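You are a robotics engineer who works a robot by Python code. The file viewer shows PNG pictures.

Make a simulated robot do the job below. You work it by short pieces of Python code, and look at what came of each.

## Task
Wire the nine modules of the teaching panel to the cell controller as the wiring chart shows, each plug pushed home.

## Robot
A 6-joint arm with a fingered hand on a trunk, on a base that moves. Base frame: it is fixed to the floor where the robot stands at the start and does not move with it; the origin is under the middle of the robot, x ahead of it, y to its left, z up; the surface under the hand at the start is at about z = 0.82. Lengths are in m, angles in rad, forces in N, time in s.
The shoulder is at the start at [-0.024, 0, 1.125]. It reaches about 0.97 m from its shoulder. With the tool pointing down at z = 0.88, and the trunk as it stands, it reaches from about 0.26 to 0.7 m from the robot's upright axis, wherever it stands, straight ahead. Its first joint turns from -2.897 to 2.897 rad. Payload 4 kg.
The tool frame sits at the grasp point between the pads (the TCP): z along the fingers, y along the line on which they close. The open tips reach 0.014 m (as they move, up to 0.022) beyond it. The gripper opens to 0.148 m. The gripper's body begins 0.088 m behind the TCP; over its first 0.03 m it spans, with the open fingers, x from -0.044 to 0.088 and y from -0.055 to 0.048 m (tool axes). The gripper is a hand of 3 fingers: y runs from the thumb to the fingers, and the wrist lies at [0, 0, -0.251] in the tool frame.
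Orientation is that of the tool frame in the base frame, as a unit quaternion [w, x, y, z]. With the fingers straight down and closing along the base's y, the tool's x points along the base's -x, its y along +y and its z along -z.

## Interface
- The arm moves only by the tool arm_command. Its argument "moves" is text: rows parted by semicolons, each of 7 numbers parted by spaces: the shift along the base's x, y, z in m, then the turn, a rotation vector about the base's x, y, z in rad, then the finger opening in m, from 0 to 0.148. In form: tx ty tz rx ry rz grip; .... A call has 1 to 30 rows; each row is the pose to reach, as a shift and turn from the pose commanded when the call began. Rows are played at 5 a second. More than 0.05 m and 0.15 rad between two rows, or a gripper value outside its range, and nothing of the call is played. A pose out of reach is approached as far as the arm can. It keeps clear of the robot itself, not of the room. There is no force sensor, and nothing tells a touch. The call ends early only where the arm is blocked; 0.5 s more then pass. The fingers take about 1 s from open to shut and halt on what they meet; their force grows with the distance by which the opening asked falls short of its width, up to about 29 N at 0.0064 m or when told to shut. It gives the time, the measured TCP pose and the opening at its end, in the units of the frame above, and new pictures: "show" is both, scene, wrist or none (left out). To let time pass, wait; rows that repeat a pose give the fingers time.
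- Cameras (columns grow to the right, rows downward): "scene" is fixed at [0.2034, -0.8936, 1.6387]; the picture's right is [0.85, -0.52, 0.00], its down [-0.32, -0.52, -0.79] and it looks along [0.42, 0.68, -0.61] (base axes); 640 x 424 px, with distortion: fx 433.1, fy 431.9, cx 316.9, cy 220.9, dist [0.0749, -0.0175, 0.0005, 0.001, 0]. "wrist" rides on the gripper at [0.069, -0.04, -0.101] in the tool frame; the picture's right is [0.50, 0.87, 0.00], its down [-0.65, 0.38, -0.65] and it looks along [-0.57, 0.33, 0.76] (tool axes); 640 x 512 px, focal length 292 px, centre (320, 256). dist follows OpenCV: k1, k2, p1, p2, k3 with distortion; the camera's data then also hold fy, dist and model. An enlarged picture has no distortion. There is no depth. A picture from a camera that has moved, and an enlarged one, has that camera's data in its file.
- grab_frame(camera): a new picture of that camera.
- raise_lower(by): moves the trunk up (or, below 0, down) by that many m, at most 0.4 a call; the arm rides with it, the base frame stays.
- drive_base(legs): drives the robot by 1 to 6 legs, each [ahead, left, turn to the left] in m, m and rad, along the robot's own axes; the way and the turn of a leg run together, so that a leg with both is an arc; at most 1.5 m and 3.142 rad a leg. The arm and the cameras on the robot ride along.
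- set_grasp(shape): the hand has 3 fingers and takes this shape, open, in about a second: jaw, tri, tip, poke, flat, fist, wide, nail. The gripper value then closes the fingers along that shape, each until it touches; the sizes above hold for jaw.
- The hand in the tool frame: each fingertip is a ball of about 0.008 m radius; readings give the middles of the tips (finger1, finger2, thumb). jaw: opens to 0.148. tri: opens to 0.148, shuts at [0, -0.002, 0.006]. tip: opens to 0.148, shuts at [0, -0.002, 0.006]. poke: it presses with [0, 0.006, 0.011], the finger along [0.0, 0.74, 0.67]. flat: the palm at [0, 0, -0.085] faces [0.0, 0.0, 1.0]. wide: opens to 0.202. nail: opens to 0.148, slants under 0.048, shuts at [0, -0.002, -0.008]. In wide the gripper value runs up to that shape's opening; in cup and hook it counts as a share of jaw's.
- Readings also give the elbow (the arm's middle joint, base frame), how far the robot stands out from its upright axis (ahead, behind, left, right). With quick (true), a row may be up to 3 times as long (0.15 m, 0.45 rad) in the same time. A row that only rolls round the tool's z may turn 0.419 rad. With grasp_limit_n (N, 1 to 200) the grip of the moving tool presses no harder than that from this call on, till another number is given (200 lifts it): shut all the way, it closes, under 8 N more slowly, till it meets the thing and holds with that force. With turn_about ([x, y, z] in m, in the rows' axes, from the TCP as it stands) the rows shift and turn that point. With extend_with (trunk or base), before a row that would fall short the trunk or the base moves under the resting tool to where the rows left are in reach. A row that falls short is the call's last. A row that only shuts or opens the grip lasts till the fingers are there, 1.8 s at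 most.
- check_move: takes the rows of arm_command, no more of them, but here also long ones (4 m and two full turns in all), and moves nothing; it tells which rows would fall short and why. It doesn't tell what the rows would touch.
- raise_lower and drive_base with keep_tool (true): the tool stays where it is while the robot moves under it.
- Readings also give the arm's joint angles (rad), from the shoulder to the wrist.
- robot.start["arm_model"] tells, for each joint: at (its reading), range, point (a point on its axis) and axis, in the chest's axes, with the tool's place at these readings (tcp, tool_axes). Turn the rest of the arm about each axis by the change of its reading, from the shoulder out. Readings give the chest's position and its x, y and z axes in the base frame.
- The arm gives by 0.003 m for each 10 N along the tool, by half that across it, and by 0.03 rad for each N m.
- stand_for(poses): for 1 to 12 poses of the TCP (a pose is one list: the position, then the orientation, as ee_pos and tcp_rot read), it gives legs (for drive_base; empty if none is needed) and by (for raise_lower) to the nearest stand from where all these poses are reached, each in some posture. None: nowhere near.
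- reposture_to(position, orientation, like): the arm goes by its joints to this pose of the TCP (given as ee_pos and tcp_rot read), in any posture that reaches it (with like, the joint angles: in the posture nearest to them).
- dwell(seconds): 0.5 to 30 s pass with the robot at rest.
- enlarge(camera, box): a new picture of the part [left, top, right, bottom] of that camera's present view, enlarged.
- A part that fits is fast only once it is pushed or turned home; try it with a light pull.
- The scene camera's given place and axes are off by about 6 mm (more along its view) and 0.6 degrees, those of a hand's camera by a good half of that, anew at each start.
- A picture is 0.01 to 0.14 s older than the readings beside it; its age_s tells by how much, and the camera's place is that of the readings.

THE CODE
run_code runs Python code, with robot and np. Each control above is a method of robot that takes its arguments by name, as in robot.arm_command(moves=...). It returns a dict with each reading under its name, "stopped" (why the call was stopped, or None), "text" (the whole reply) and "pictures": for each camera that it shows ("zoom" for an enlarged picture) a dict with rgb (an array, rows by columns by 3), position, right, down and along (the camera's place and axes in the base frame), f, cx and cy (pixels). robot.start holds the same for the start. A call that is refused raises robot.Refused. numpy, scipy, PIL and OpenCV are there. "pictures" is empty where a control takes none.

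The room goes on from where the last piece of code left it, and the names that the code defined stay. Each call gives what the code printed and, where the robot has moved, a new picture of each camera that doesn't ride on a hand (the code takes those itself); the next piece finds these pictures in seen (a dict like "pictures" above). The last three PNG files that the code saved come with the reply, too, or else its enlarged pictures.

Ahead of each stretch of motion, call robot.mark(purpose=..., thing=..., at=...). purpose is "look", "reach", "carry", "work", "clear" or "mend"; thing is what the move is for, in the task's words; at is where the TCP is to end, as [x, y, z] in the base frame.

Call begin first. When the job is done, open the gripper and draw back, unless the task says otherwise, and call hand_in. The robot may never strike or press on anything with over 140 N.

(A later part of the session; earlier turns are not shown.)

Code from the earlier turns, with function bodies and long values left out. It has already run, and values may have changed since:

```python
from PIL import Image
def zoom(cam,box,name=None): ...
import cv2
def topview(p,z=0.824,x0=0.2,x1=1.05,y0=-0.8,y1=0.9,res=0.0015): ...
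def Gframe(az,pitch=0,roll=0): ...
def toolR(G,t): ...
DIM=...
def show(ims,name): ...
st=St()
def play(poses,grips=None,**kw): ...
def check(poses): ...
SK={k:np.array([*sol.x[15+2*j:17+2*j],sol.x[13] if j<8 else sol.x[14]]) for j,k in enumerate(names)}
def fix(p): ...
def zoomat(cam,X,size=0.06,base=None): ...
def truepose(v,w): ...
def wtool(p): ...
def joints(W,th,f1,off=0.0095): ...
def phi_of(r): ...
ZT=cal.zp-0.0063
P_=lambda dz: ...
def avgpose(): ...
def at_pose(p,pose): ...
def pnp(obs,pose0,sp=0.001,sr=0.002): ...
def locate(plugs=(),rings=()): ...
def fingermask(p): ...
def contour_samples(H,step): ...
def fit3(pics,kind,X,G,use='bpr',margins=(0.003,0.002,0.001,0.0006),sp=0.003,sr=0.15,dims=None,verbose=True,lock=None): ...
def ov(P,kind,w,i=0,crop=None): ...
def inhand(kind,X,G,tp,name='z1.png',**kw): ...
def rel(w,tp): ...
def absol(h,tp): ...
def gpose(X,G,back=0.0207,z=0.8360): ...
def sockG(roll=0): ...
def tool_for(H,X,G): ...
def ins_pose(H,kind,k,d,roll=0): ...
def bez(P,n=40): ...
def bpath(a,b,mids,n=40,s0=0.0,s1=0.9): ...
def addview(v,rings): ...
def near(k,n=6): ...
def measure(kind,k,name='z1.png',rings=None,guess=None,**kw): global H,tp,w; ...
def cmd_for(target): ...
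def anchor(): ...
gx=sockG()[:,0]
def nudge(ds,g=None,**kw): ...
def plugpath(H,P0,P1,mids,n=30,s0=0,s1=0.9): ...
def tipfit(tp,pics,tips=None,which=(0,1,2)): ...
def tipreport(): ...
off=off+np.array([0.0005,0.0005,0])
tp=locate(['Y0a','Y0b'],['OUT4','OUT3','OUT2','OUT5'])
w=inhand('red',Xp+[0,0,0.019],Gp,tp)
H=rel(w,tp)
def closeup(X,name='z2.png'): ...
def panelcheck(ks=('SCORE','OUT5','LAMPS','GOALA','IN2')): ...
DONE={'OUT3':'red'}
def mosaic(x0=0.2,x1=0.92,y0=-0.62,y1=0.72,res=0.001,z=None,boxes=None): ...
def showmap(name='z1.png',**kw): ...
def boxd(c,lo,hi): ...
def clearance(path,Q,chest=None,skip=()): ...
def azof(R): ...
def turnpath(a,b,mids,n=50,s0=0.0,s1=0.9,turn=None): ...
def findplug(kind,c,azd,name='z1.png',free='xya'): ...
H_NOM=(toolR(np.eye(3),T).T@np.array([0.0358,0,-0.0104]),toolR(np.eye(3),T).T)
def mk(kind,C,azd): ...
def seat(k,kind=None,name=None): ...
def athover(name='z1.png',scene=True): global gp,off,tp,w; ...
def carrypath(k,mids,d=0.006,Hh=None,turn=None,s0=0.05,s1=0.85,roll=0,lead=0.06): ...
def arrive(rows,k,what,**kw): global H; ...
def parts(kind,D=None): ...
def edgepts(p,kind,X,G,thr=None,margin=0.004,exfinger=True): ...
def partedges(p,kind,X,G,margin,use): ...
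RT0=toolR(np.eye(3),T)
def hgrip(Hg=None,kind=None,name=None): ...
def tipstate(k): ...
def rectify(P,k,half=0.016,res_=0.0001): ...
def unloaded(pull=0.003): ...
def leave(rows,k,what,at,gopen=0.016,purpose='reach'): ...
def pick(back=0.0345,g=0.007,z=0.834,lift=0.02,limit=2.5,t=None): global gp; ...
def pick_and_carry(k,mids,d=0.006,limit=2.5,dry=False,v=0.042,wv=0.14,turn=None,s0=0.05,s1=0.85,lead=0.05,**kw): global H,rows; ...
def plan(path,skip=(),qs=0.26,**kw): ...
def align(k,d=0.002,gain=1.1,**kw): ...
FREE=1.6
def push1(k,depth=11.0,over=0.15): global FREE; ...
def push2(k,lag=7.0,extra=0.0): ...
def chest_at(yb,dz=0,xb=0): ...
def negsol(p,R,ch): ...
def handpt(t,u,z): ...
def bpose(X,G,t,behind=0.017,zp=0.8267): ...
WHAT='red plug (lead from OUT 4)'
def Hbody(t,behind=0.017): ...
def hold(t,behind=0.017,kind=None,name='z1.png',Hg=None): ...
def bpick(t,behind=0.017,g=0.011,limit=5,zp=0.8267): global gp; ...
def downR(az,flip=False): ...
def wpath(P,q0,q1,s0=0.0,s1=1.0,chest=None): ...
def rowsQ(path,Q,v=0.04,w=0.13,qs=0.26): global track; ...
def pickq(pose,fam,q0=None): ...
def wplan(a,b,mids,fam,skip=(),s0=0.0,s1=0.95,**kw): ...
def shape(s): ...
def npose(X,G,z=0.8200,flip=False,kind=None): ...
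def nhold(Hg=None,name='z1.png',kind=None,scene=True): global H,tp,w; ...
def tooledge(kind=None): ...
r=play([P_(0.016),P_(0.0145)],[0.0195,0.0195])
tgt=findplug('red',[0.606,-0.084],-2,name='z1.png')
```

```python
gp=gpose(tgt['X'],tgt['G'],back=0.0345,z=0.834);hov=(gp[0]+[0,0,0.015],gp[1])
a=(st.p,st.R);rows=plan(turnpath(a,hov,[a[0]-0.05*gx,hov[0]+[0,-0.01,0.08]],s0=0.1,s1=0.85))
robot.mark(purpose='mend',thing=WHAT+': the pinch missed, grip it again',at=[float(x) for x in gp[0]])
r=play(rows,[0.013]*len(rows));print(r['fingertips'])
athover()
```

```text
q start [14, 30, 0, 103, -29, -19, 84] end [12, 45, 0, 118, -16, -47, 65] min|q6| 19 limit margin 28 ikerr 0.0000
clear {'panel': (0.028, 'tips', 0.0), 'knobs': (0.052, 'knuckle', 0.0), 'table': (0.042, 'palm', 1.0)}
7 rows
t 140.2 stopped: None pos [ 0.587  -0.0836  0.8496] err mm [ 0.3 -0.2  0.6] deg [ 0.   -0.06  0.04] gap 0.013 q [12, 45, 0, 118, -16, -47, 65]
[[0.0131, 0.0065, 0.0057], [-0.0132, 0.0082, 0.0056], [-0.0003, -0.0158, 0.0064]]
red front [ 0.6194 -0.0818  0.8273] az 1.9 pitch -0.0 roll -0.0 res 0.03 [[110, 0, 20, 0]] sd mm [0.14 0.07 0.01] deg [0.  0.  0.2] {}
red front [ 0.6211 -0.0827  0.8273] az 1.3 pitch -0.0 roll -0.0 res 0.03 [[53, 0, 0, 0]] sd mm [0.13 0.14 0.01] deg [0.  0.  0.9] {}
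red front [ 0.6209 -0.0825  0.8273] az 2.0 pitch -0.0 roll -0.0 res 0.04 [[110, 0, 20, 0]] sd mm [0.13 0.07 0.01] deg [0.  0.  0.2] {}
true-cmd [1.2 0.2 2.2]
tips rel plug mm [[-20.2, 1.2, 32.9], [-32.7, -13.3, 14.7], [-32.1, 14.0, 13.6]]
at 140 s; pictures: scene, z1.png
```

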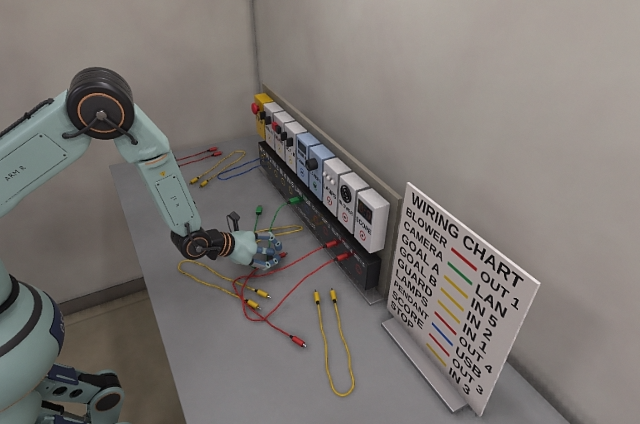

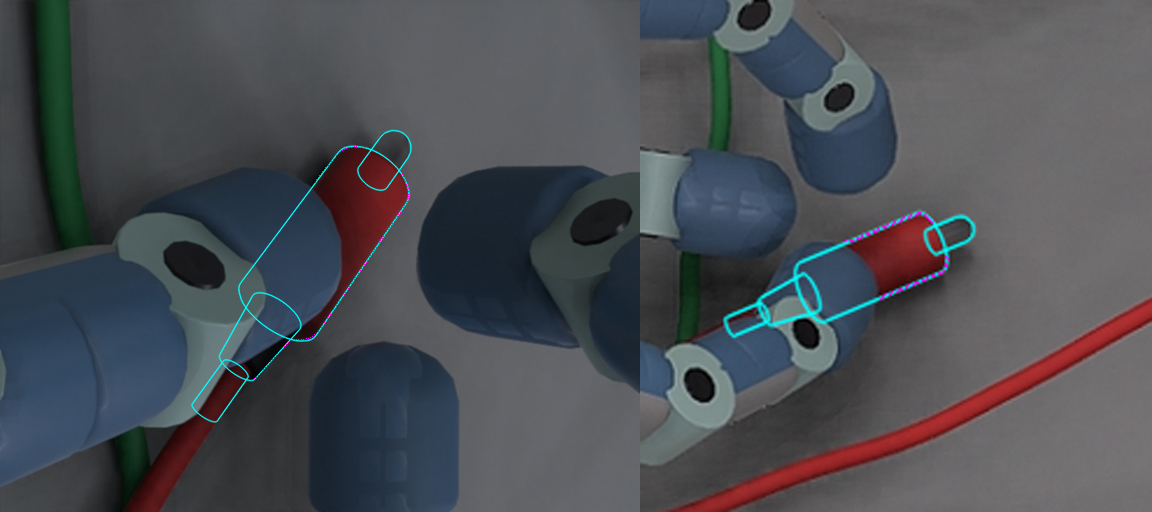

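```python
def pick(back=0.0345,g=0.007,z=0.834,lift=0.02,limit=2.5,t=None):
    global gp
    X,G=w['X'].copy(),Gframe(w['a']);gp=gpose(X,G,back=back,z=z);gm=g+0.003
    if t: gp=(gp[0],toolR(G,t))
    return [P_(z_) for z_ in[0.010,0.0055,0.002,0,0,0,0.005,lift]],[gm,gm,g,g]+[g]*4
def spacing():
    t_=np.array(st.r['fingertips']);return np.linalg.norm(t_[1]-t_[2])*1000
def pick_and_carry(k,mids,d=0.006,limit=2.5,dry=False,v=0.042,wv=0.14,turn=None,s0=0.05,s1=0.85,lead=0.05,**kw):
    global H,rows,Hn,P1
    P1,G1=pick(**kw);kind=tgt['kind'];Hn=(H_NOM[0]+RT0.T@np.array([DIM[kind]['L']-0.028+(0.0007 if 'w' in DIM[kind] else 0),0,0]),H_NOM[1])
    e_=ins_pose(Hn,kind,k,d)
    path=turnpath(P1[-1],e_,[P1[-1][0]+[0,0,0.04]]+[np.array(m) for m in mids]+[e_[0]-lead*sockG()[:,0]+[0,0,0.008]],s0=s0,s1=s1,turn=turn,n=60)
    rows=plan(path,v=v,w=wv);print(check(P1[-1:]+rows).split('\n')[0])
    if dry: return
    play(P1[:6],G1[:6],grasp_limit_n=limit);print(st.r['fingertips'],'spacing %.1f'%spacing())
    if st.r['finger_gap']>0.012 or spacing()>20.8:
        closeup(w['X']-0.028*w['G'][:,0],'z1.png');print('PINCH DOUBTFUL, not carried');return
    return carry_on(k)
def carry_on(k):
    global H
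    robot.mark(purpose='carry',thing=WHAT+' to '+k,at=[float(x) for x in rows[-1][0]])
    r=play(P1[6:]+rows);print(r['fingertips']);H=Hn
    e=measure(tgt['kind'],k,margins=(0.005,0.004,0.003,0.002,0.001,0.0006),use='bpr');anchor();return e
e=pick_and_carry('LAMPS',[[0.595,-0.11,0.99]])
```

```text
q start [12, 44, 0, 119, -17, -47, 65] end [14, 30, 0, 103, -29, -19, 84] min|q6| 19 limit margin 27 ikerr 0.0000
clear {'panel': (0.028, 'tips', 1.0), 'knobs': (0.052, 'knuckle', 1.0), 'table': (0.047, 'palm', 0.0)}
7 rows
every row is in reach
t 141.6 stopped: None pos [ 0.5864 -0.084   0.8357] err mm [ 1.2 -0.1  1.7] deg [-0.03 -0.05  0.24] gap 0.0099 q [12, 47, 0, 118, -17, -49, 65]
[[0.0096, 0.0048, 0.0045], [-0.0099, 0.0064, 0.0045], [0.0, -0.0101, 0.0047]] spacing 19.2
t 143.7 stopped: None pos [ 0.6743 -0.1363  1.0159] err mm [-1.1 -0.  -0.1] deg [-0.    0.09  0.02] gap 0.0059 q [14, 30, 0, 103, -30, -19, 84]
[[0.01, 0.0041, 0.0064], [-0.0091, 0.0066, 0.0057], [0.0, -0.0109, 0.0065]]
true [ 0.6745 -0.1367  1.0165] true-cmd mm [-0.86 -0.4   0.43] [-0.05  0.14 -0.03] 4
red front [ 0.7156 -0.1438  1.0079] az -0.9 pitch -0.9 roll -0.0 res 0.17 [[6, 11, 1, 0], [5, 15, 0, 0]] sd mm [0.2  0.16 0.21] deg [0.  1.  0.8] {}
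tips rel plug mm [[-30.1, 7.2, 13.4], [-39.7, -3.9, 1.0], [-38.4, 15.7, -0.2]]
TIP rel socket mm [-1.11 -3.96  2.11] front gap 10.39 roll,pitch(down+),yaw [-0.1  0.9  3.4]
at 144 s; pictures: scene, z1.png
```

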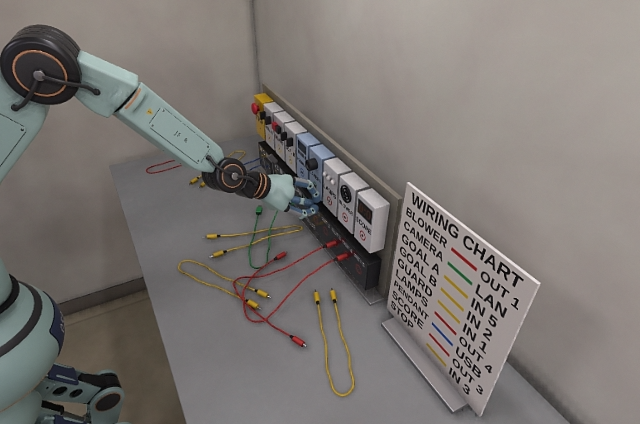

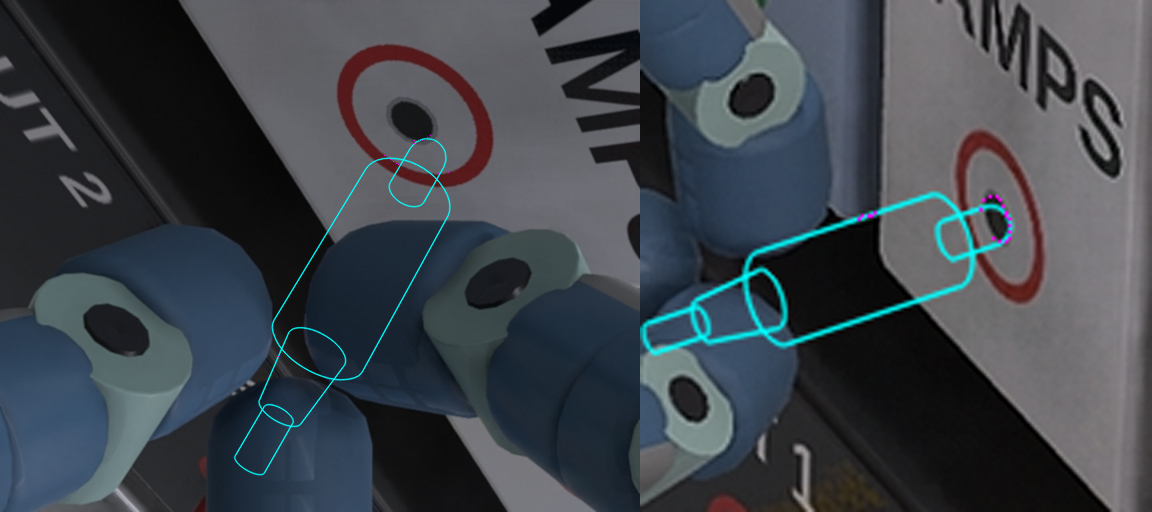

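```python
tgt=findplug('red',[0.608,-0.083],1,name='z1.png')
def linkpts(g=0.012):
    r=0.0082+g/2;out=[]
    for ph in(np.radians(150),np.radians(-90)):
        d_=np.array([np.cos(ph),np.sin(ph),0])
        out.append([d_*r+[0,0,0.006],d_*(r+0.017)+[0,0,-0.007],d_*(r+0.037)+[0,0,-0.044]])
    return out
def footprint(X,G,name='z2.png',back=0.0345,half=0.12):
    P=fix(zoomat('scene',X-0.03*G[:,0],0.26));c=X-0.03*G[:,0];res=0.0004
    im,g=topview(P,ZT+0.002,c[0]-half,c[0]+half,c[1]-half,c[1]+half,res);im=im.copy();x1,y1,_=g
    p,R=gpose(X,G,back=back,z=0.836);px=lambda q:(int((y1-q[1])/res),int((x1-q[0])/res))
    for L_ in linkpts():
        pts=[p+R@q for q in L_]
        for q,rad in zip(pts,(0.008,0.009,0.012)): cv2.circle(im,px(q),int(rad/res),(0,255,255),1)
        for a_,b_ in zip(pts[:-1],pts[1:]): cv2.line(im,px(a_),px(b_),(0,255,255),1)
    if name: Image.fromarray(im).save(name)
    return im
footprint(tgt['X'],tgt['G']);None
```

```text
red front [ 0.6227 -0.0803  0.8273] az 9.0 pitch 0.0 roll -0.0 res 0.04 [[91, 0, 20, 0]] sd mm [0.11 0.09 0.01] deg [0.  0.  0.3] {}
at 144 s; pictures: z1.png, z2.png
```

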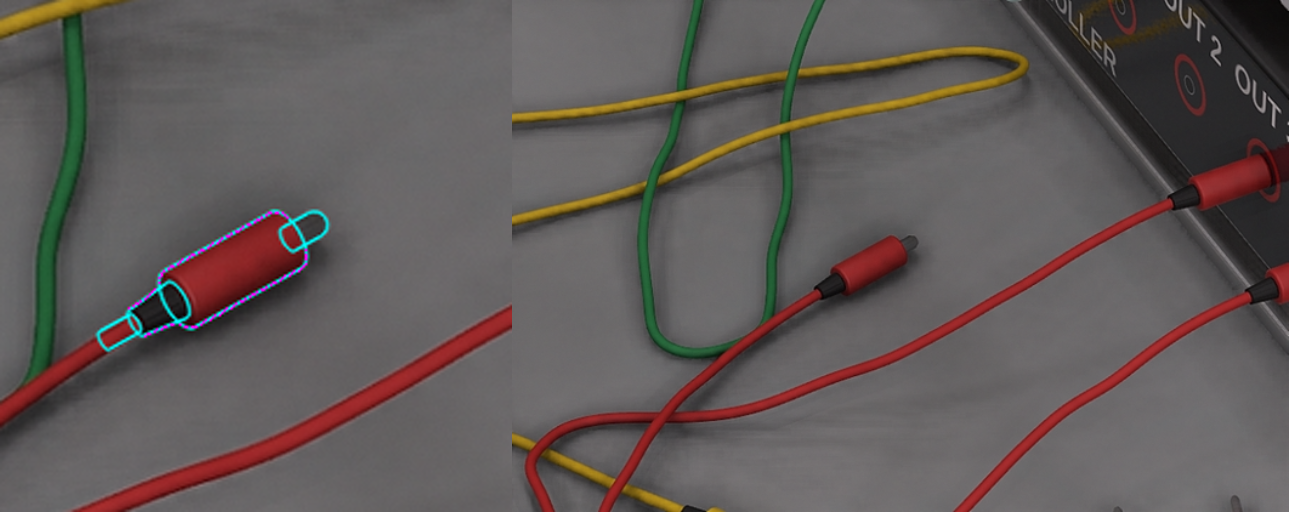

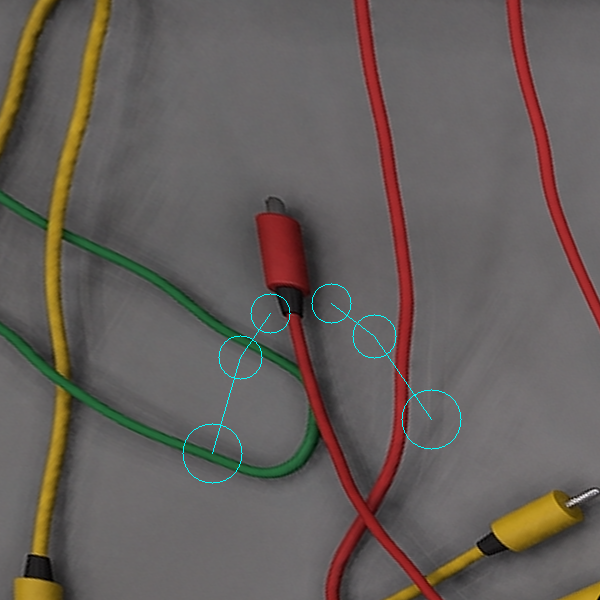

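```python
G_=Gframe(tgt['a']);d_=G_[:,0]
s_=gpose(tgt['X'],G_,back=0.039,z=0.8395);s_=(s_[0]+off,s_[1])
a=(st.p,st.R);rows=plan(turnpath(a,(s_[0]+[0,0,0.004],s_[1]),[a[0]-0.05*gx,s_[0]+[-0.01,-0.005,0.09]],s0=0.1,s1=0.85))
endp=s_[0]+0.036*d_+[0,0,-0.001]
robot.mark(purpose='mend',thing=WHAT+': slide it clear of the green cable',at=[float(x) for x in endp])
rows+=[s_]+[(s_[0]+f_*(endp-s_[0]),s_[1]) for f_ in(0.15,0.45,0.8,1.0)]+[(endp-0.001*d_+[0,0,0.004],s_[1]),(endp-0.001*d_+[0,0,0.007],s_[1])]
gs=[st.g]*(len(rows)-2)+[0.016,0.016]
r=play(rows,gs);print(r['fingertips'])
tgt['X']=tgt['X']+0.03*d_
athover()
footprint(w['X'],w['G']);None
```

```text
q start [14, 30, 0, 103, -29, -19, 84] end [16, 46, 0, 117, -30, -48, 68] min|q6| 19 limit margin 28 ikerr 0.0000
clear {'panel': (0.028, 'tips', 0.0), 'knobs': (0.052, 'knuckle', 0.0), 'table': (0.036, 'palm', 1.0)}
7 rows
t 147.0 stopped: None pos [ 0.6168 -0.0804  0.8457] err mm [-0.8  0.7  0.2] deg [ 0.02  0.35 -0.1 ] gap 0.0157 q [14, 47, 0, 111, -29, -43, 71]
[[0.0134, 0.0084, 0.0062], [-0.0143, 0.0079, 0.0055], [0.0001, -0.0154, 0.0053]]
red front [ 0.6508 -0.0701  0.8273] az 16.8 pitch -0.0 roll 0.0 res 0.04 [[124, 0, 20, 0]] sd mm [0.12 0.07 0.01] deg [0.  0.  0.2] {}
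red front [ 0.6523 -0.0706  0.8273] az 17.0 pitch -0.0 roll -0.0 res 0.04 [[55, 0, 8, 0]] sd mm [0.14 0.11 0.01] deg [0.  0.  0.3] {}
red front [ 0.6521 -0.0704  0.8273] az 16.9 pitch -0.0 roll 0.0 res 0.04 [[123, 0, 20, 0]] sd mm [0.12 0.07 0.01] deg [0.  0.  0.2] {}
true-cmd [ 0.2 -0.4  1.1]
tips rel plug mm [[-22.2, -3.2, 28.9], [-38.2, -14.4, 9.2], [-34.1, 12.6, 10.1]]
at 147 s; pictures: scene, z1.png, z2.png
```

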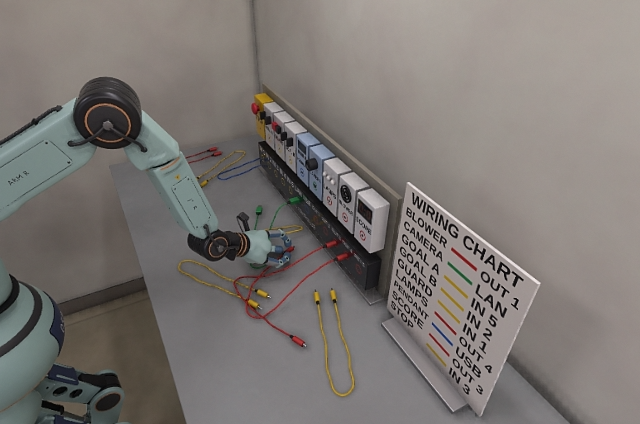

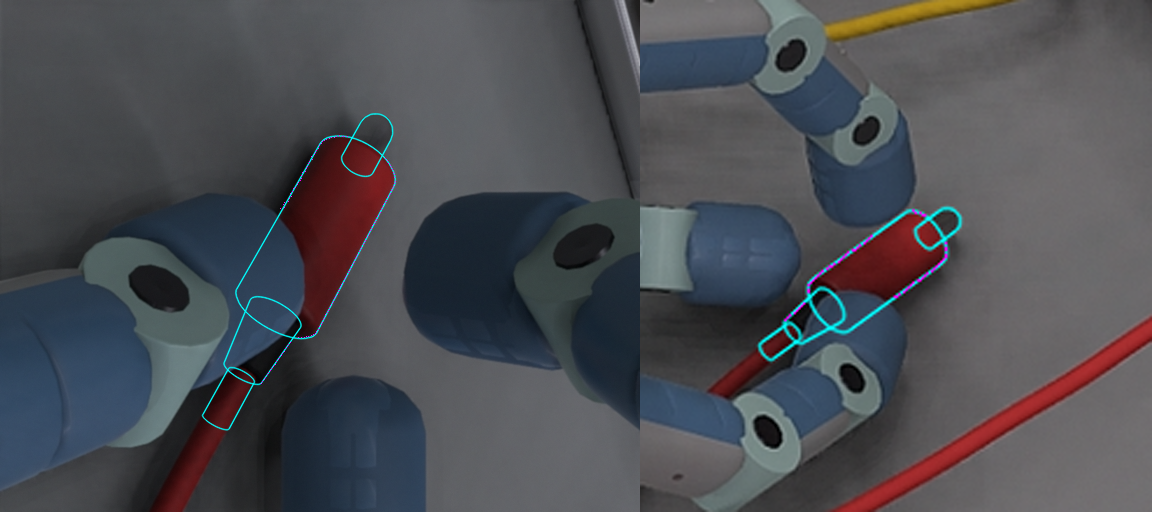

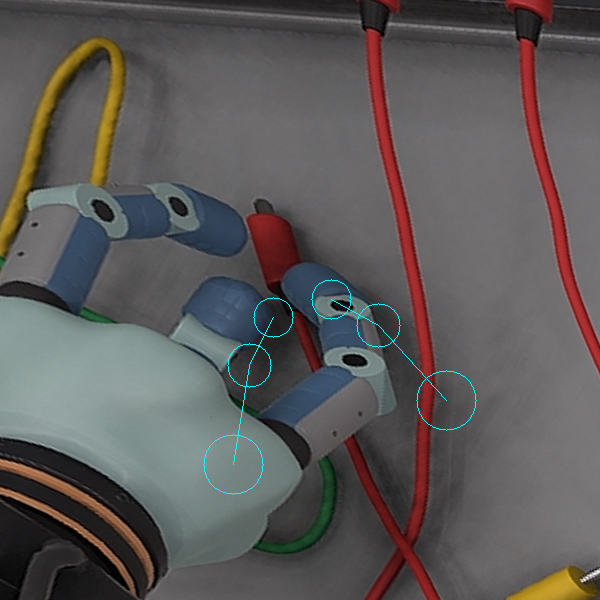

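```python
def pick(back=0.0345,g=0.007,z=0.834,lift=0.02,limit=2.5,t=None):
    global gp
    X,G=w['X'].copy(),Gframe(w['a']);gp=gpose(X,G,back=back,z=z);gpre=st.g
    if t: gp=(gp[0],toolR(G,t))
    z0=min(0.010,st.p[2]-z-0.002)
    return [P_(z_) for z_ in[z0,0.0035,0.001,0,0,0,0.005,lift]],[gpre,gpre,(gpre+g)/2,g]+[g]*4
def inhandq(name='z1.png'):
    kind=tgt['kind'];P=wtool(zoom('wrist',[250,170,385,278]));Hn_=(H_NOM[0]+RT0.T@np.array([DIM[kind]['L']-0.028,0,0]),H_NOM[1])
    w_=fit3([P],kind,Hn_[0],Hn_[1],use='bpr',sp=0.002,sr=0.1,verbose=False,margins=(0.004,0.003,0.002,0.001,0.0006))
    a_=RT0@w_['X'];d_=RT0@w_['G'][:,0];n=[len(e) for e in w_['E'][0]];t_=np.array(st.r['fingertips'])@RT0.T*1000
    print('front in hand mm',np.round(a_*1000,1),'pitch up %.1f yaw %.1f'%tuple(np.degrees([np.arcsin(d_[2]),np.arctan2(d_[1],d_[0])])),n,'pair',np.round((t_[1]+t_[2])/2,1),'top',np.round(t_[0],1),'spacing %.1f'%spacing())
    if name: show([ov(P,kind,w_,0)],name)
    return n[0]>25 and np.linalg.norm(a_-RT0@Hn_[0])<0.008
robot.mark(purpose='reach',thing=WHAT,at=[float(x) for x in gpose(w['X'],w['G'],0.0345,0.834)[0]])
P1,G1=pick()
play(P1[:6],G1[:6],grasp_limit_n=2.5);print(st.r['fingertips'],'spacing %.1f'%spacing());inhandq('z2.png')
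if st.r['finger_gap']<0.012:
    robot.mark(purpose='carry',thing=WHAT+' to LAMPS',at=[float(x) for x in ins_pose(H_NOM,'red','LAMPS',0.006)[0]])
    play(P1[6:]);print(inhandq())
```

```text
t 148.5 stopped: None pos [ 0.6193 -0.0792  0.8358] err mm [0.4 0.9 1.8] deg [-0.13  0.17  0.03] gap 0.0102 q [17, 50, 0, 107, -44, -44, 76]
[[0.0079, 0.0047, 0.0042], [-0.0098, 0.0066, 0.0049], [-0.0004, -0.0103, 0.0053]] spacing 19.3
front in hand mm [33.2  1.3 -7.7] pitch up 0.1 yaw 1.0 [63, 27, 9, 0] pair [ 1.2 -0.9 -7.3] top [ 8.6 -0.1  5.3] spacing 19.3
t 149.3 stopped: None pos [ 0.6201 -0.0803  0.8539] err mm [ 1.2 -0.2 -0.1] deg [-0.26  0.36  0.11] gap 0.0097 q [17, 47, 0, 108, -45, -43, 77]
front in hand mm [ 35.3   0.1 -14.3] pitch up -5.8 yaw 0.9 [64, 24, 11, 0] pair [ 0.7  0.2 -7.8] top [ 8.6 -0.1  5.3] spacing 19.5
True
at 149 s; pictures: scene, z2.png, z1.png
```

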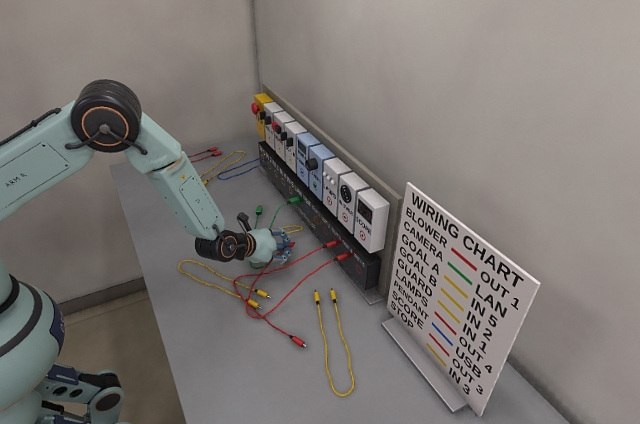

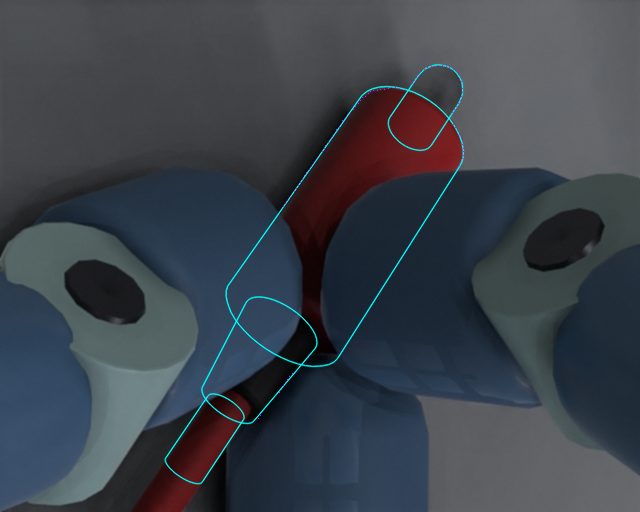

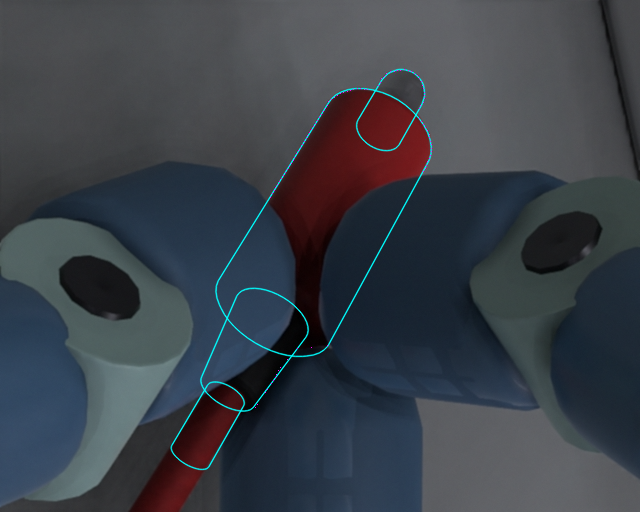

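```python
k='LAMPS';e_=ins_pose(H_NOM,'red',k,0.006);a=(st.p,st.R)
rows=plan(turnpath(a,e_,[a[0]+[-0.005,-0.005,0.05],[0.62,-0.12,1.0],e_[0]-0.03*gx+[0,0,0.004]],s0=0.05,s1=0.85,n=60),v=0.042,w=0.14)
r=play(rows);print(r['fingertips']);ok=inhandq('z2.png');print(ok)
if ok:
    H=H_NOM;e=measure('red',k,margins=(0.005,0.004,0.003,0.002,0.001,0.0006),use='bpr');anchor()
```

```text
q start [17, 47, 0, 108, -44, -44, 77] end [14, 30, 0, 103, -29, -19, 84] min|q6| 19 limit margin 35 ikerr 0.0000
clear {'panel': (0.028, 'tips', 1.0), 'knobs': (0.052, 'knuckle', 1.0), 'table': (0.047, 'palm', 0.0)}
7 rows
t 151.2 stopped: None pos [ 0.675  -0.1358  1.0169] err mm [-0.4  0.5  0.9] deg [ 0.08 -0.12  0.22] gap 0.0097 q [14, 30, 0, 103, -30, -19, 84]
[[0.0079, 0.0047, 0.0042], [-0.0098, 0.0053, 0.0053], [0.0005, -0.0113, 0.005]]
front in hand mm [35.1  0.5 -6.3] pitch up 7.1 yaw 0.0 [74, 22, 11, 0] pair [ 1.2  0.3 -7.5] top [ 8.6 -0.1  5.3] spacing 19.5
True
true [ 0.6752 -0.1366  1.0173] true-cmd mm [-0.13 -0.29  1.26] [-0.06 -0.13  0.15] 4
red front [ 0.7111 -0.1393  1.0103] az -3.7 pitch 9.1 roll -0.1 res 0.13 [[73, 27, 7, 0], [50, 26, 0, 0]] sd mm [0.12 0.07 0.09] deg [0.  0.5 0.4] {}
tips rel plug mm [[-25.1, 0.2, 16.5], [-34.6, -9.1, 4.7], [-34.3, 10.4, 5.4]]
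TIP rel socket mm [-6.01 -0.23  6.14] front gap 15.19 roll,pitch(down+),yaw [-0.  -9.1  0.6]
at 151 s; pictures: scene, z2.png, z1.png
```

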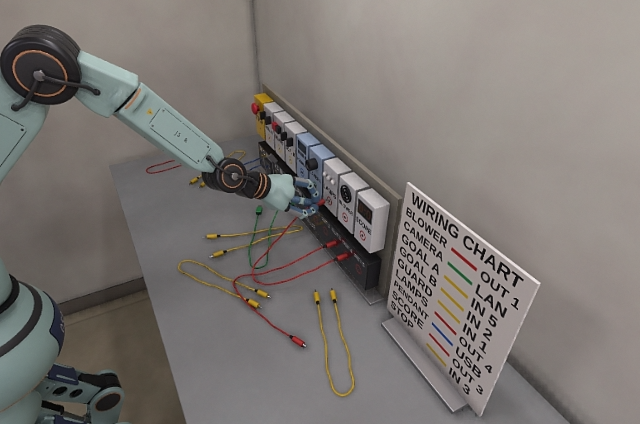

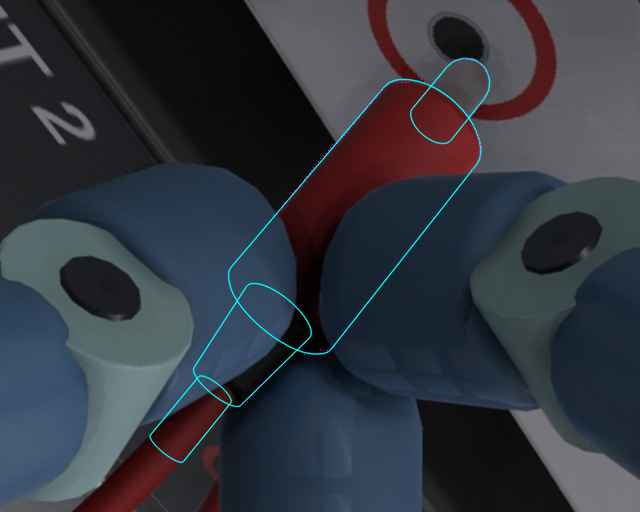

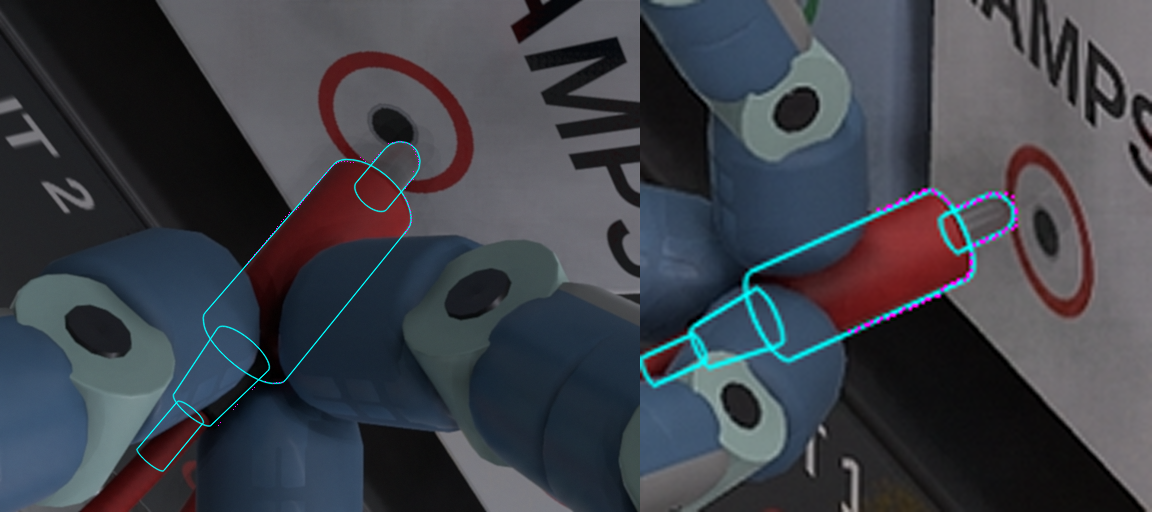

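```python
print(tipstate(k))
push1(k,depth=10.5,over=0.08)
print(tipstate(k))
```

```text
(array([-6.0087, -0.2286,  6.1363]), array([-46.7883,  -0.6536,  -0.3854]))
t 152.5 stopped: None pos [ 0.6872 -0.1357  1.014 ] err mm [-4.7  1.1  1.1] deg [-0.    0.14  0.27] gap 0.0084 q [14, 32, 0, 100, -31, -17, 86]
[[0.007, 0.004, 0.0044], [-0.0105, 0.0055, 0.0047], [0.0005, -0.0113, 0.005]]
true [ 0.6874 -0.1365  1.0141] true-cmd mm [-4.42  0.35  1.22] [-0.11  0.07  0.18] 5
red front [ 0.7215 -0.1396  1.0051] az -3.6 pitch 7.0 roll -0.0 res 0.06 [[58, 0, 5, 0], [49, 0, 0, 0]] sd mm [0.12 0.11 0.14] deg [0.  1.2 0.8] {}
tips rel plug mm [[-24.2, 1.0, 16.3], [-33.5, -9.0, 5.3], [-32.4, 11.0, 5.9]]
TIP rel socket mm [4.37 0.16 0.62] front gap 4.86 roll,pitch(down+),yaw [-0.  -7.   0.7]
lag 4.3
(array([4.3652, 0.16  , 0.6182]), array([-36.6227,  -0.3139,  -4.4276]))
at 152 s; pictures: scene, z1.png
```

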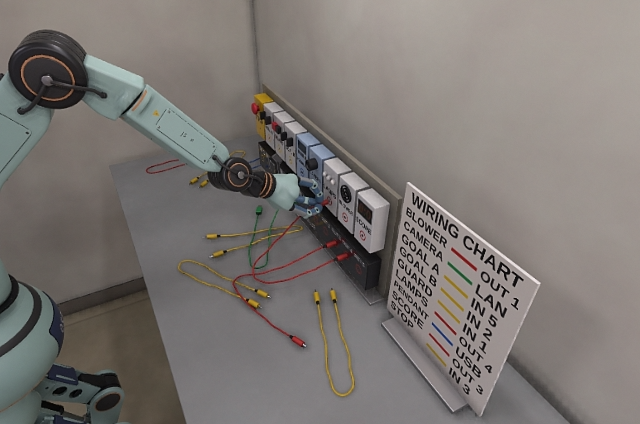

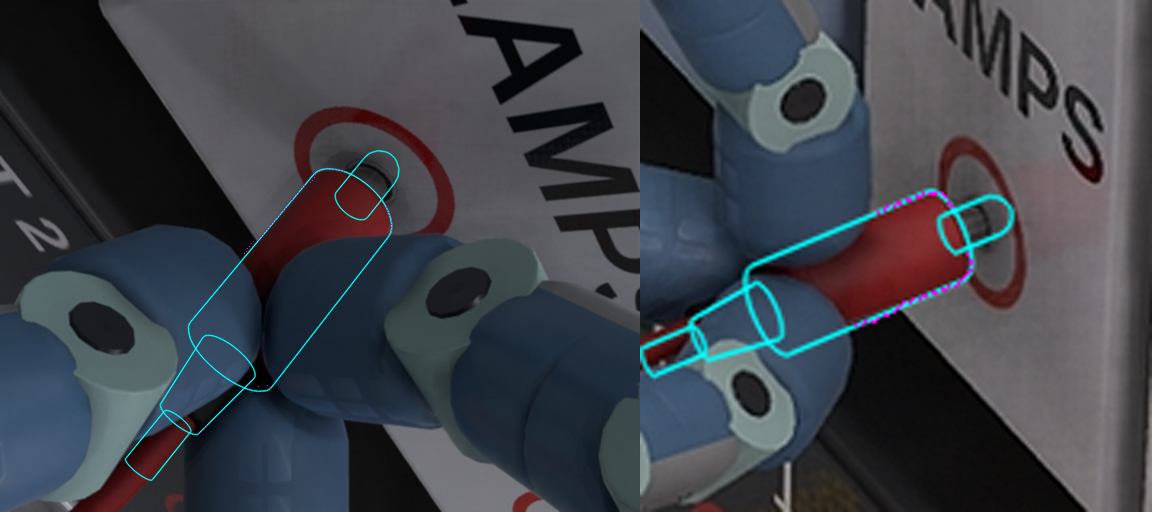

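```python
push2(k)
```

```text
advance 8.8 tail [0.3 4.4]
t 153.4 stopped: None pos [ 0.6946 -0.1378  1.0178] err mm [-6.1 -0.6  0.5] deg [0.02 0.22 0.15] gap 0.0083 q [14, 32, 0, 98, -33, -16, 88]
[[0.0049, 0.003, 0.0032], [-0.0105, 0.0055, 0.0047], [0.0001, -0.0103, 0.0051]]
true [ 0.6934 -0.1369  1.0187] true-cmd mm [-7.28  0.26  1.31] [-0.04  0.25  0.08] 5
red front [ 0.7263 -0.1401  1.0059] az -5.1 pitch -3.3 roll -0.0 res 0.04 [[54, 0, 1, 0], [46, 0, 0, 0]] sd mm [0.11 0.12 0.15] deg [0.  1.  0.8] {}
tips rel plug mm [[-28.0, 0.2, 14.1], [-32.8, -9.8, 3.0], [-32.1, 9.2, 3.8]]
TIP rel socket mm [ 9.26 -0.2  -0.29] front gap 0.02 roll,pitch(down+),yaw [ 0.   3.3 -0.8]
lag 7.2
at 153 s; pictures: scene, z1.png, z2.png
```

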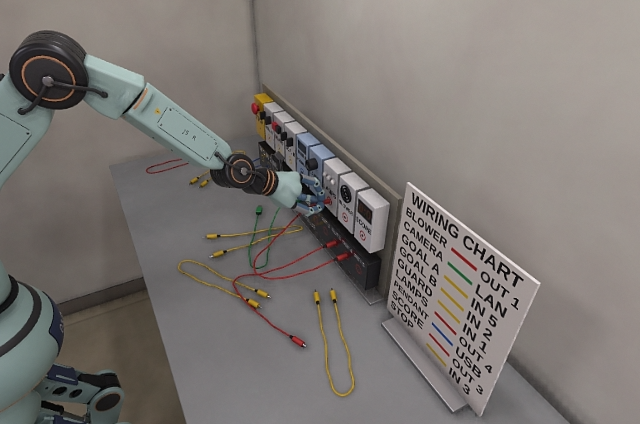

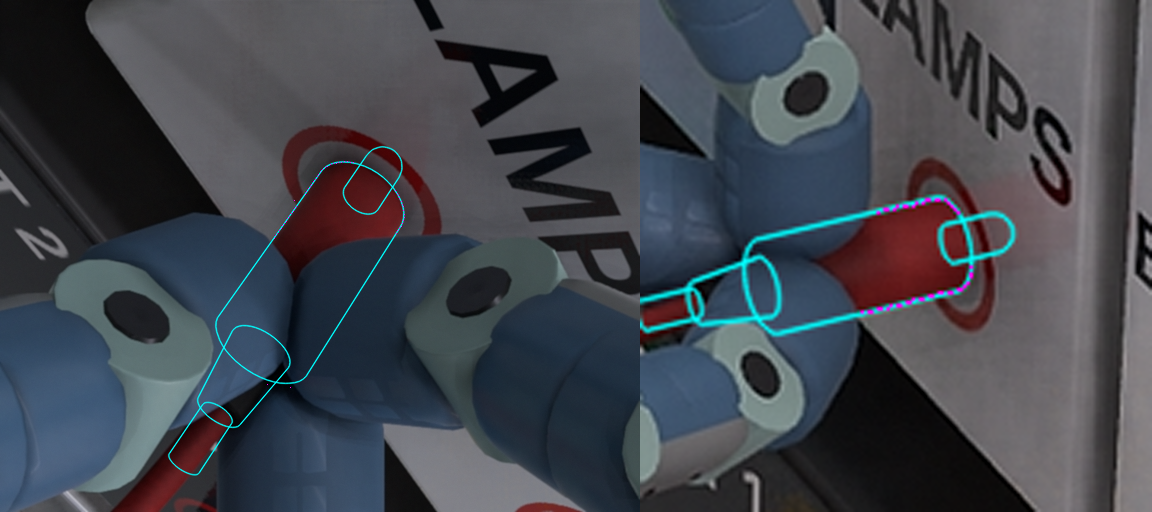

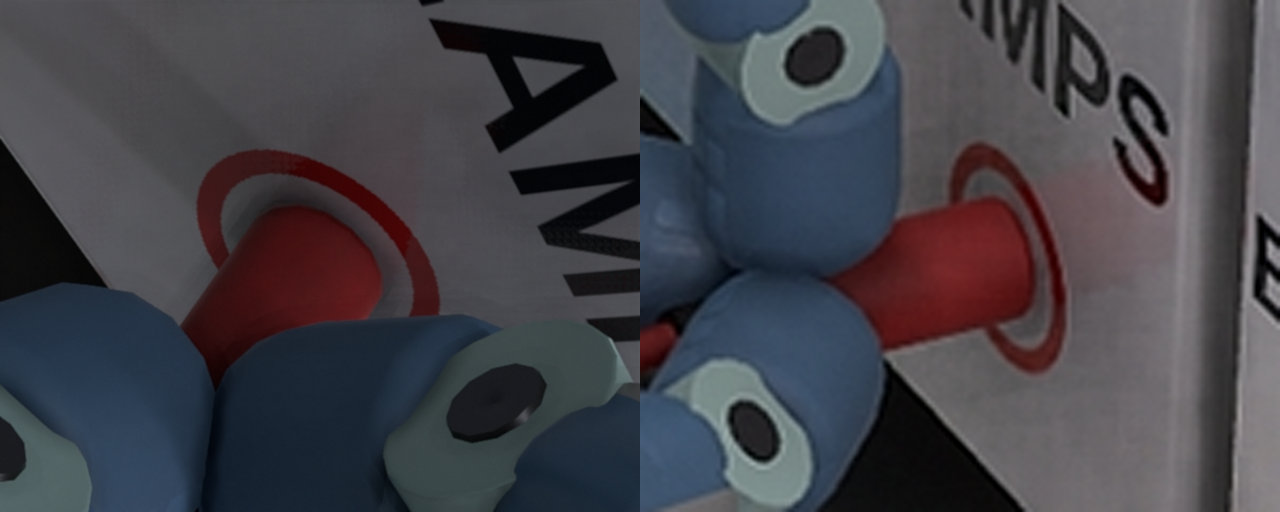

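```python
r=nudge([[0.8,-0.3,-1.2],[1.6,-0.3,-1.8]]);print(r['fingertips'])
measure('red',k,use='br',guess=(SK[k]+0.0003*gx,sockG()),margins=(0.003,0.002,0.001,0.0006));closeup(SK[k]);print('lag %.1f'%(FREE-(tp[0]-st.p)@gx*1000))
```

```text
t 154.2 stopped: None pos [ 0.6935 -0.1368  1.0152] err mm [-8.7  0.8 -0.3] deg [0.14 0.3  0.18] gap 0.0089 q [14, 32, 0, 98, -33, -16, 89]
[[0.0049, 0.003, 0.0032], [-0.0105, 0.0055, 0.0047], [0.0001, -0.0103, 0.0051]]
true [ 0.6938 -0.1373  1.0172] true-cmd mm [-8.42  0.35  1.64] [-0.02  0.32  0.08] 5
red front [ 0.7266 -0.1402  1.0057] az -4.4 pitch -0.3 roll -0.0 res 0.03 [[55, 0, 1, 0], [46, 0, 0, 0]] sd mm [0.1  0.11 0.13] deg [0.  0.9 0.7] {}
tips rel plug mm [[-27.1, 0.3, 14.3], [-32.5, -9.6, 3.4], [-31.6, 9.4, 4.2]]
TIP rel socket mm [ 9.55 -0.13  0.03] front gap -0.25 roll,pitch(down+),yaw [ 0.   0.3 -0.2]
lag 8.3
at 154 s; pictures: scene, z1.png, z2.png
```

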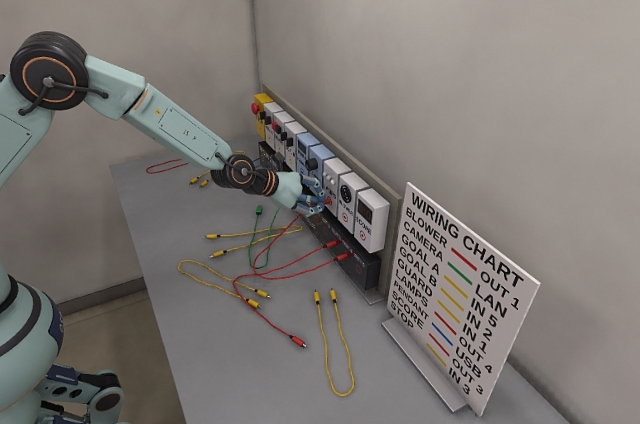

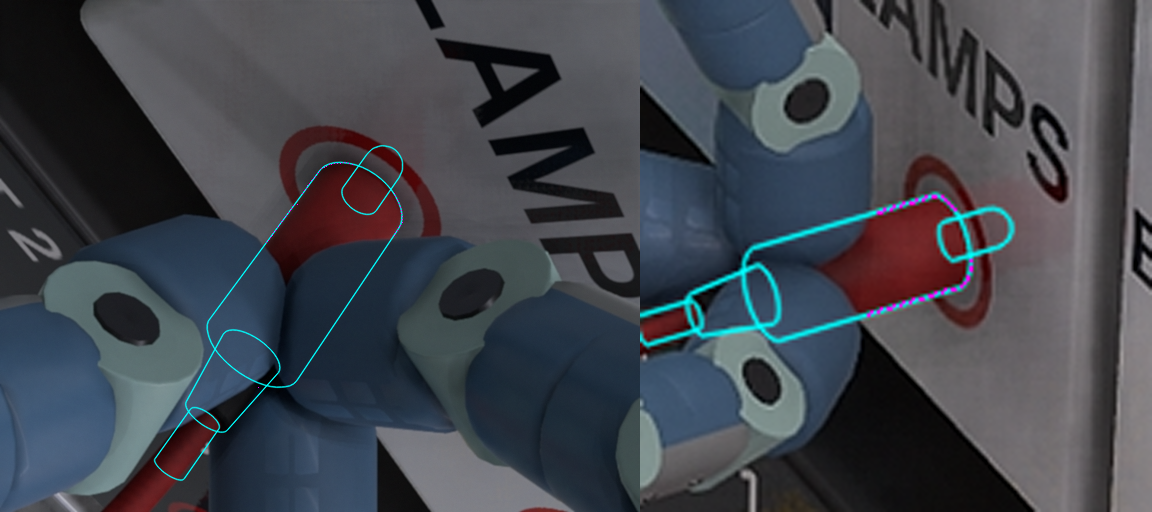

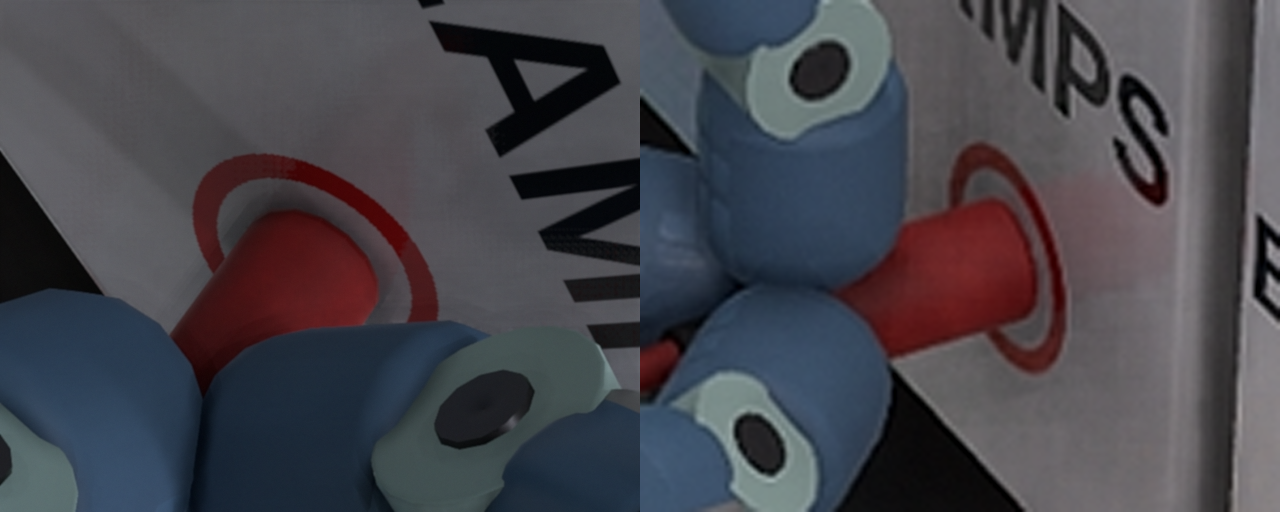

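```python
DONE['LAMPS']='red'
showmap('z1.png',y0=-0.58,y1=0.75,x0=0.22,x1=0.9)
b=zoomat('scene',[0.52,-0.22,0.83],0.25);Image.fromarray(b['rgb']).save('z2.png')
```

```text
at 154 s; pictures: z1.png, z2.png
```

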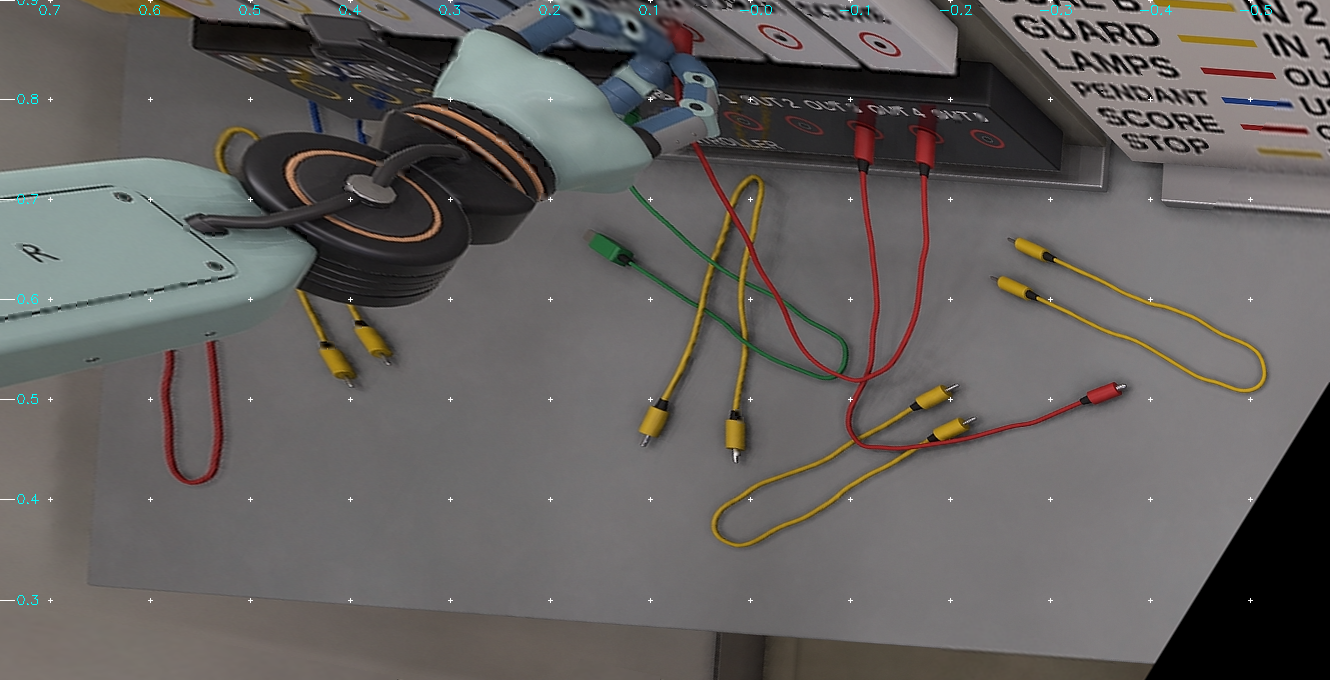

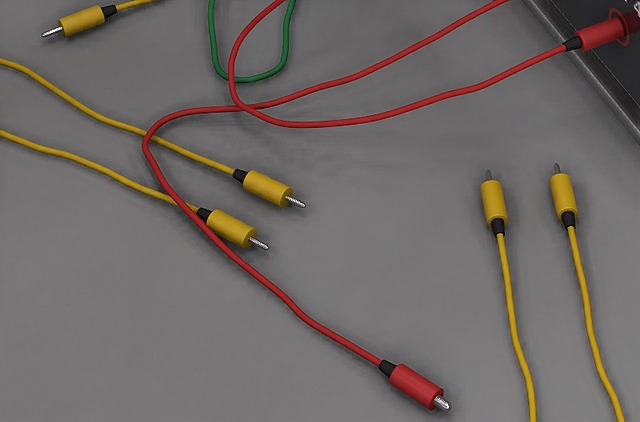

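```python
WHAT='yellow plug (lead for IN 1 and GUARD)'
tgt=findplug('yellow',[0.612,-0.264],66)
gp=npose(tgt['X'],tgt['G'],z=0.8185);hov=(gp[0]+[0,0,0.03],gp[1]);print(gp[0])
a0=unloaded();mid=(np.array([0.585,-0.165,1.045]),a0[1])
rows1=plan(turnpath(a0,mid,[a0[0]-0.04*gx+[0,0,0.003]]),skip=['LAMPS'])
rows2=wplan(mid,hov,[mid[0]+[-0.02,-0.06,0.0],hov[0]+[-0.02,-0.01,0.10]],+1,s1=0.85)
print(check([a0]+rows1+rows2).split('\n')[0])
```

```text
yellow front [ 0.6177 -0.2526  0.8273] az 65.9 pitch 0.0 roll 0.0 res 0.09 [[98, 0, 15, 0]] sd mm [0.15 0.07 0.01] deg [0.  0.  0.2] {}
[ 0.6161 -0.2672  0.8185]
q start [14, 32, 0, 99, -31, -17, 86] end [21, 19, 0, 118, -38, -25, 89] min|q6| 17 limit margin 29 ikerr 0.0000
clear {'panel': (0.014, 'tips', 0.0), 'board': (0.054, 'tips', 0.0), 'knobs': (0.045, 'cam', 0.0)}
5 rows
q start [21, 19, 0, 118, -38, -25, 89] end [23, 65, 0, 43, 3, 66, 0] min|q6| 1 limit margin 29 ikerr 0.0000
clear {'panel': (0.034, 'wrist', 1.0), 'plugs': (0.005, 'knuckle', 1.0)}
14 rows
every row is in reach
at 154 s; pictures: scene, z1.png
```

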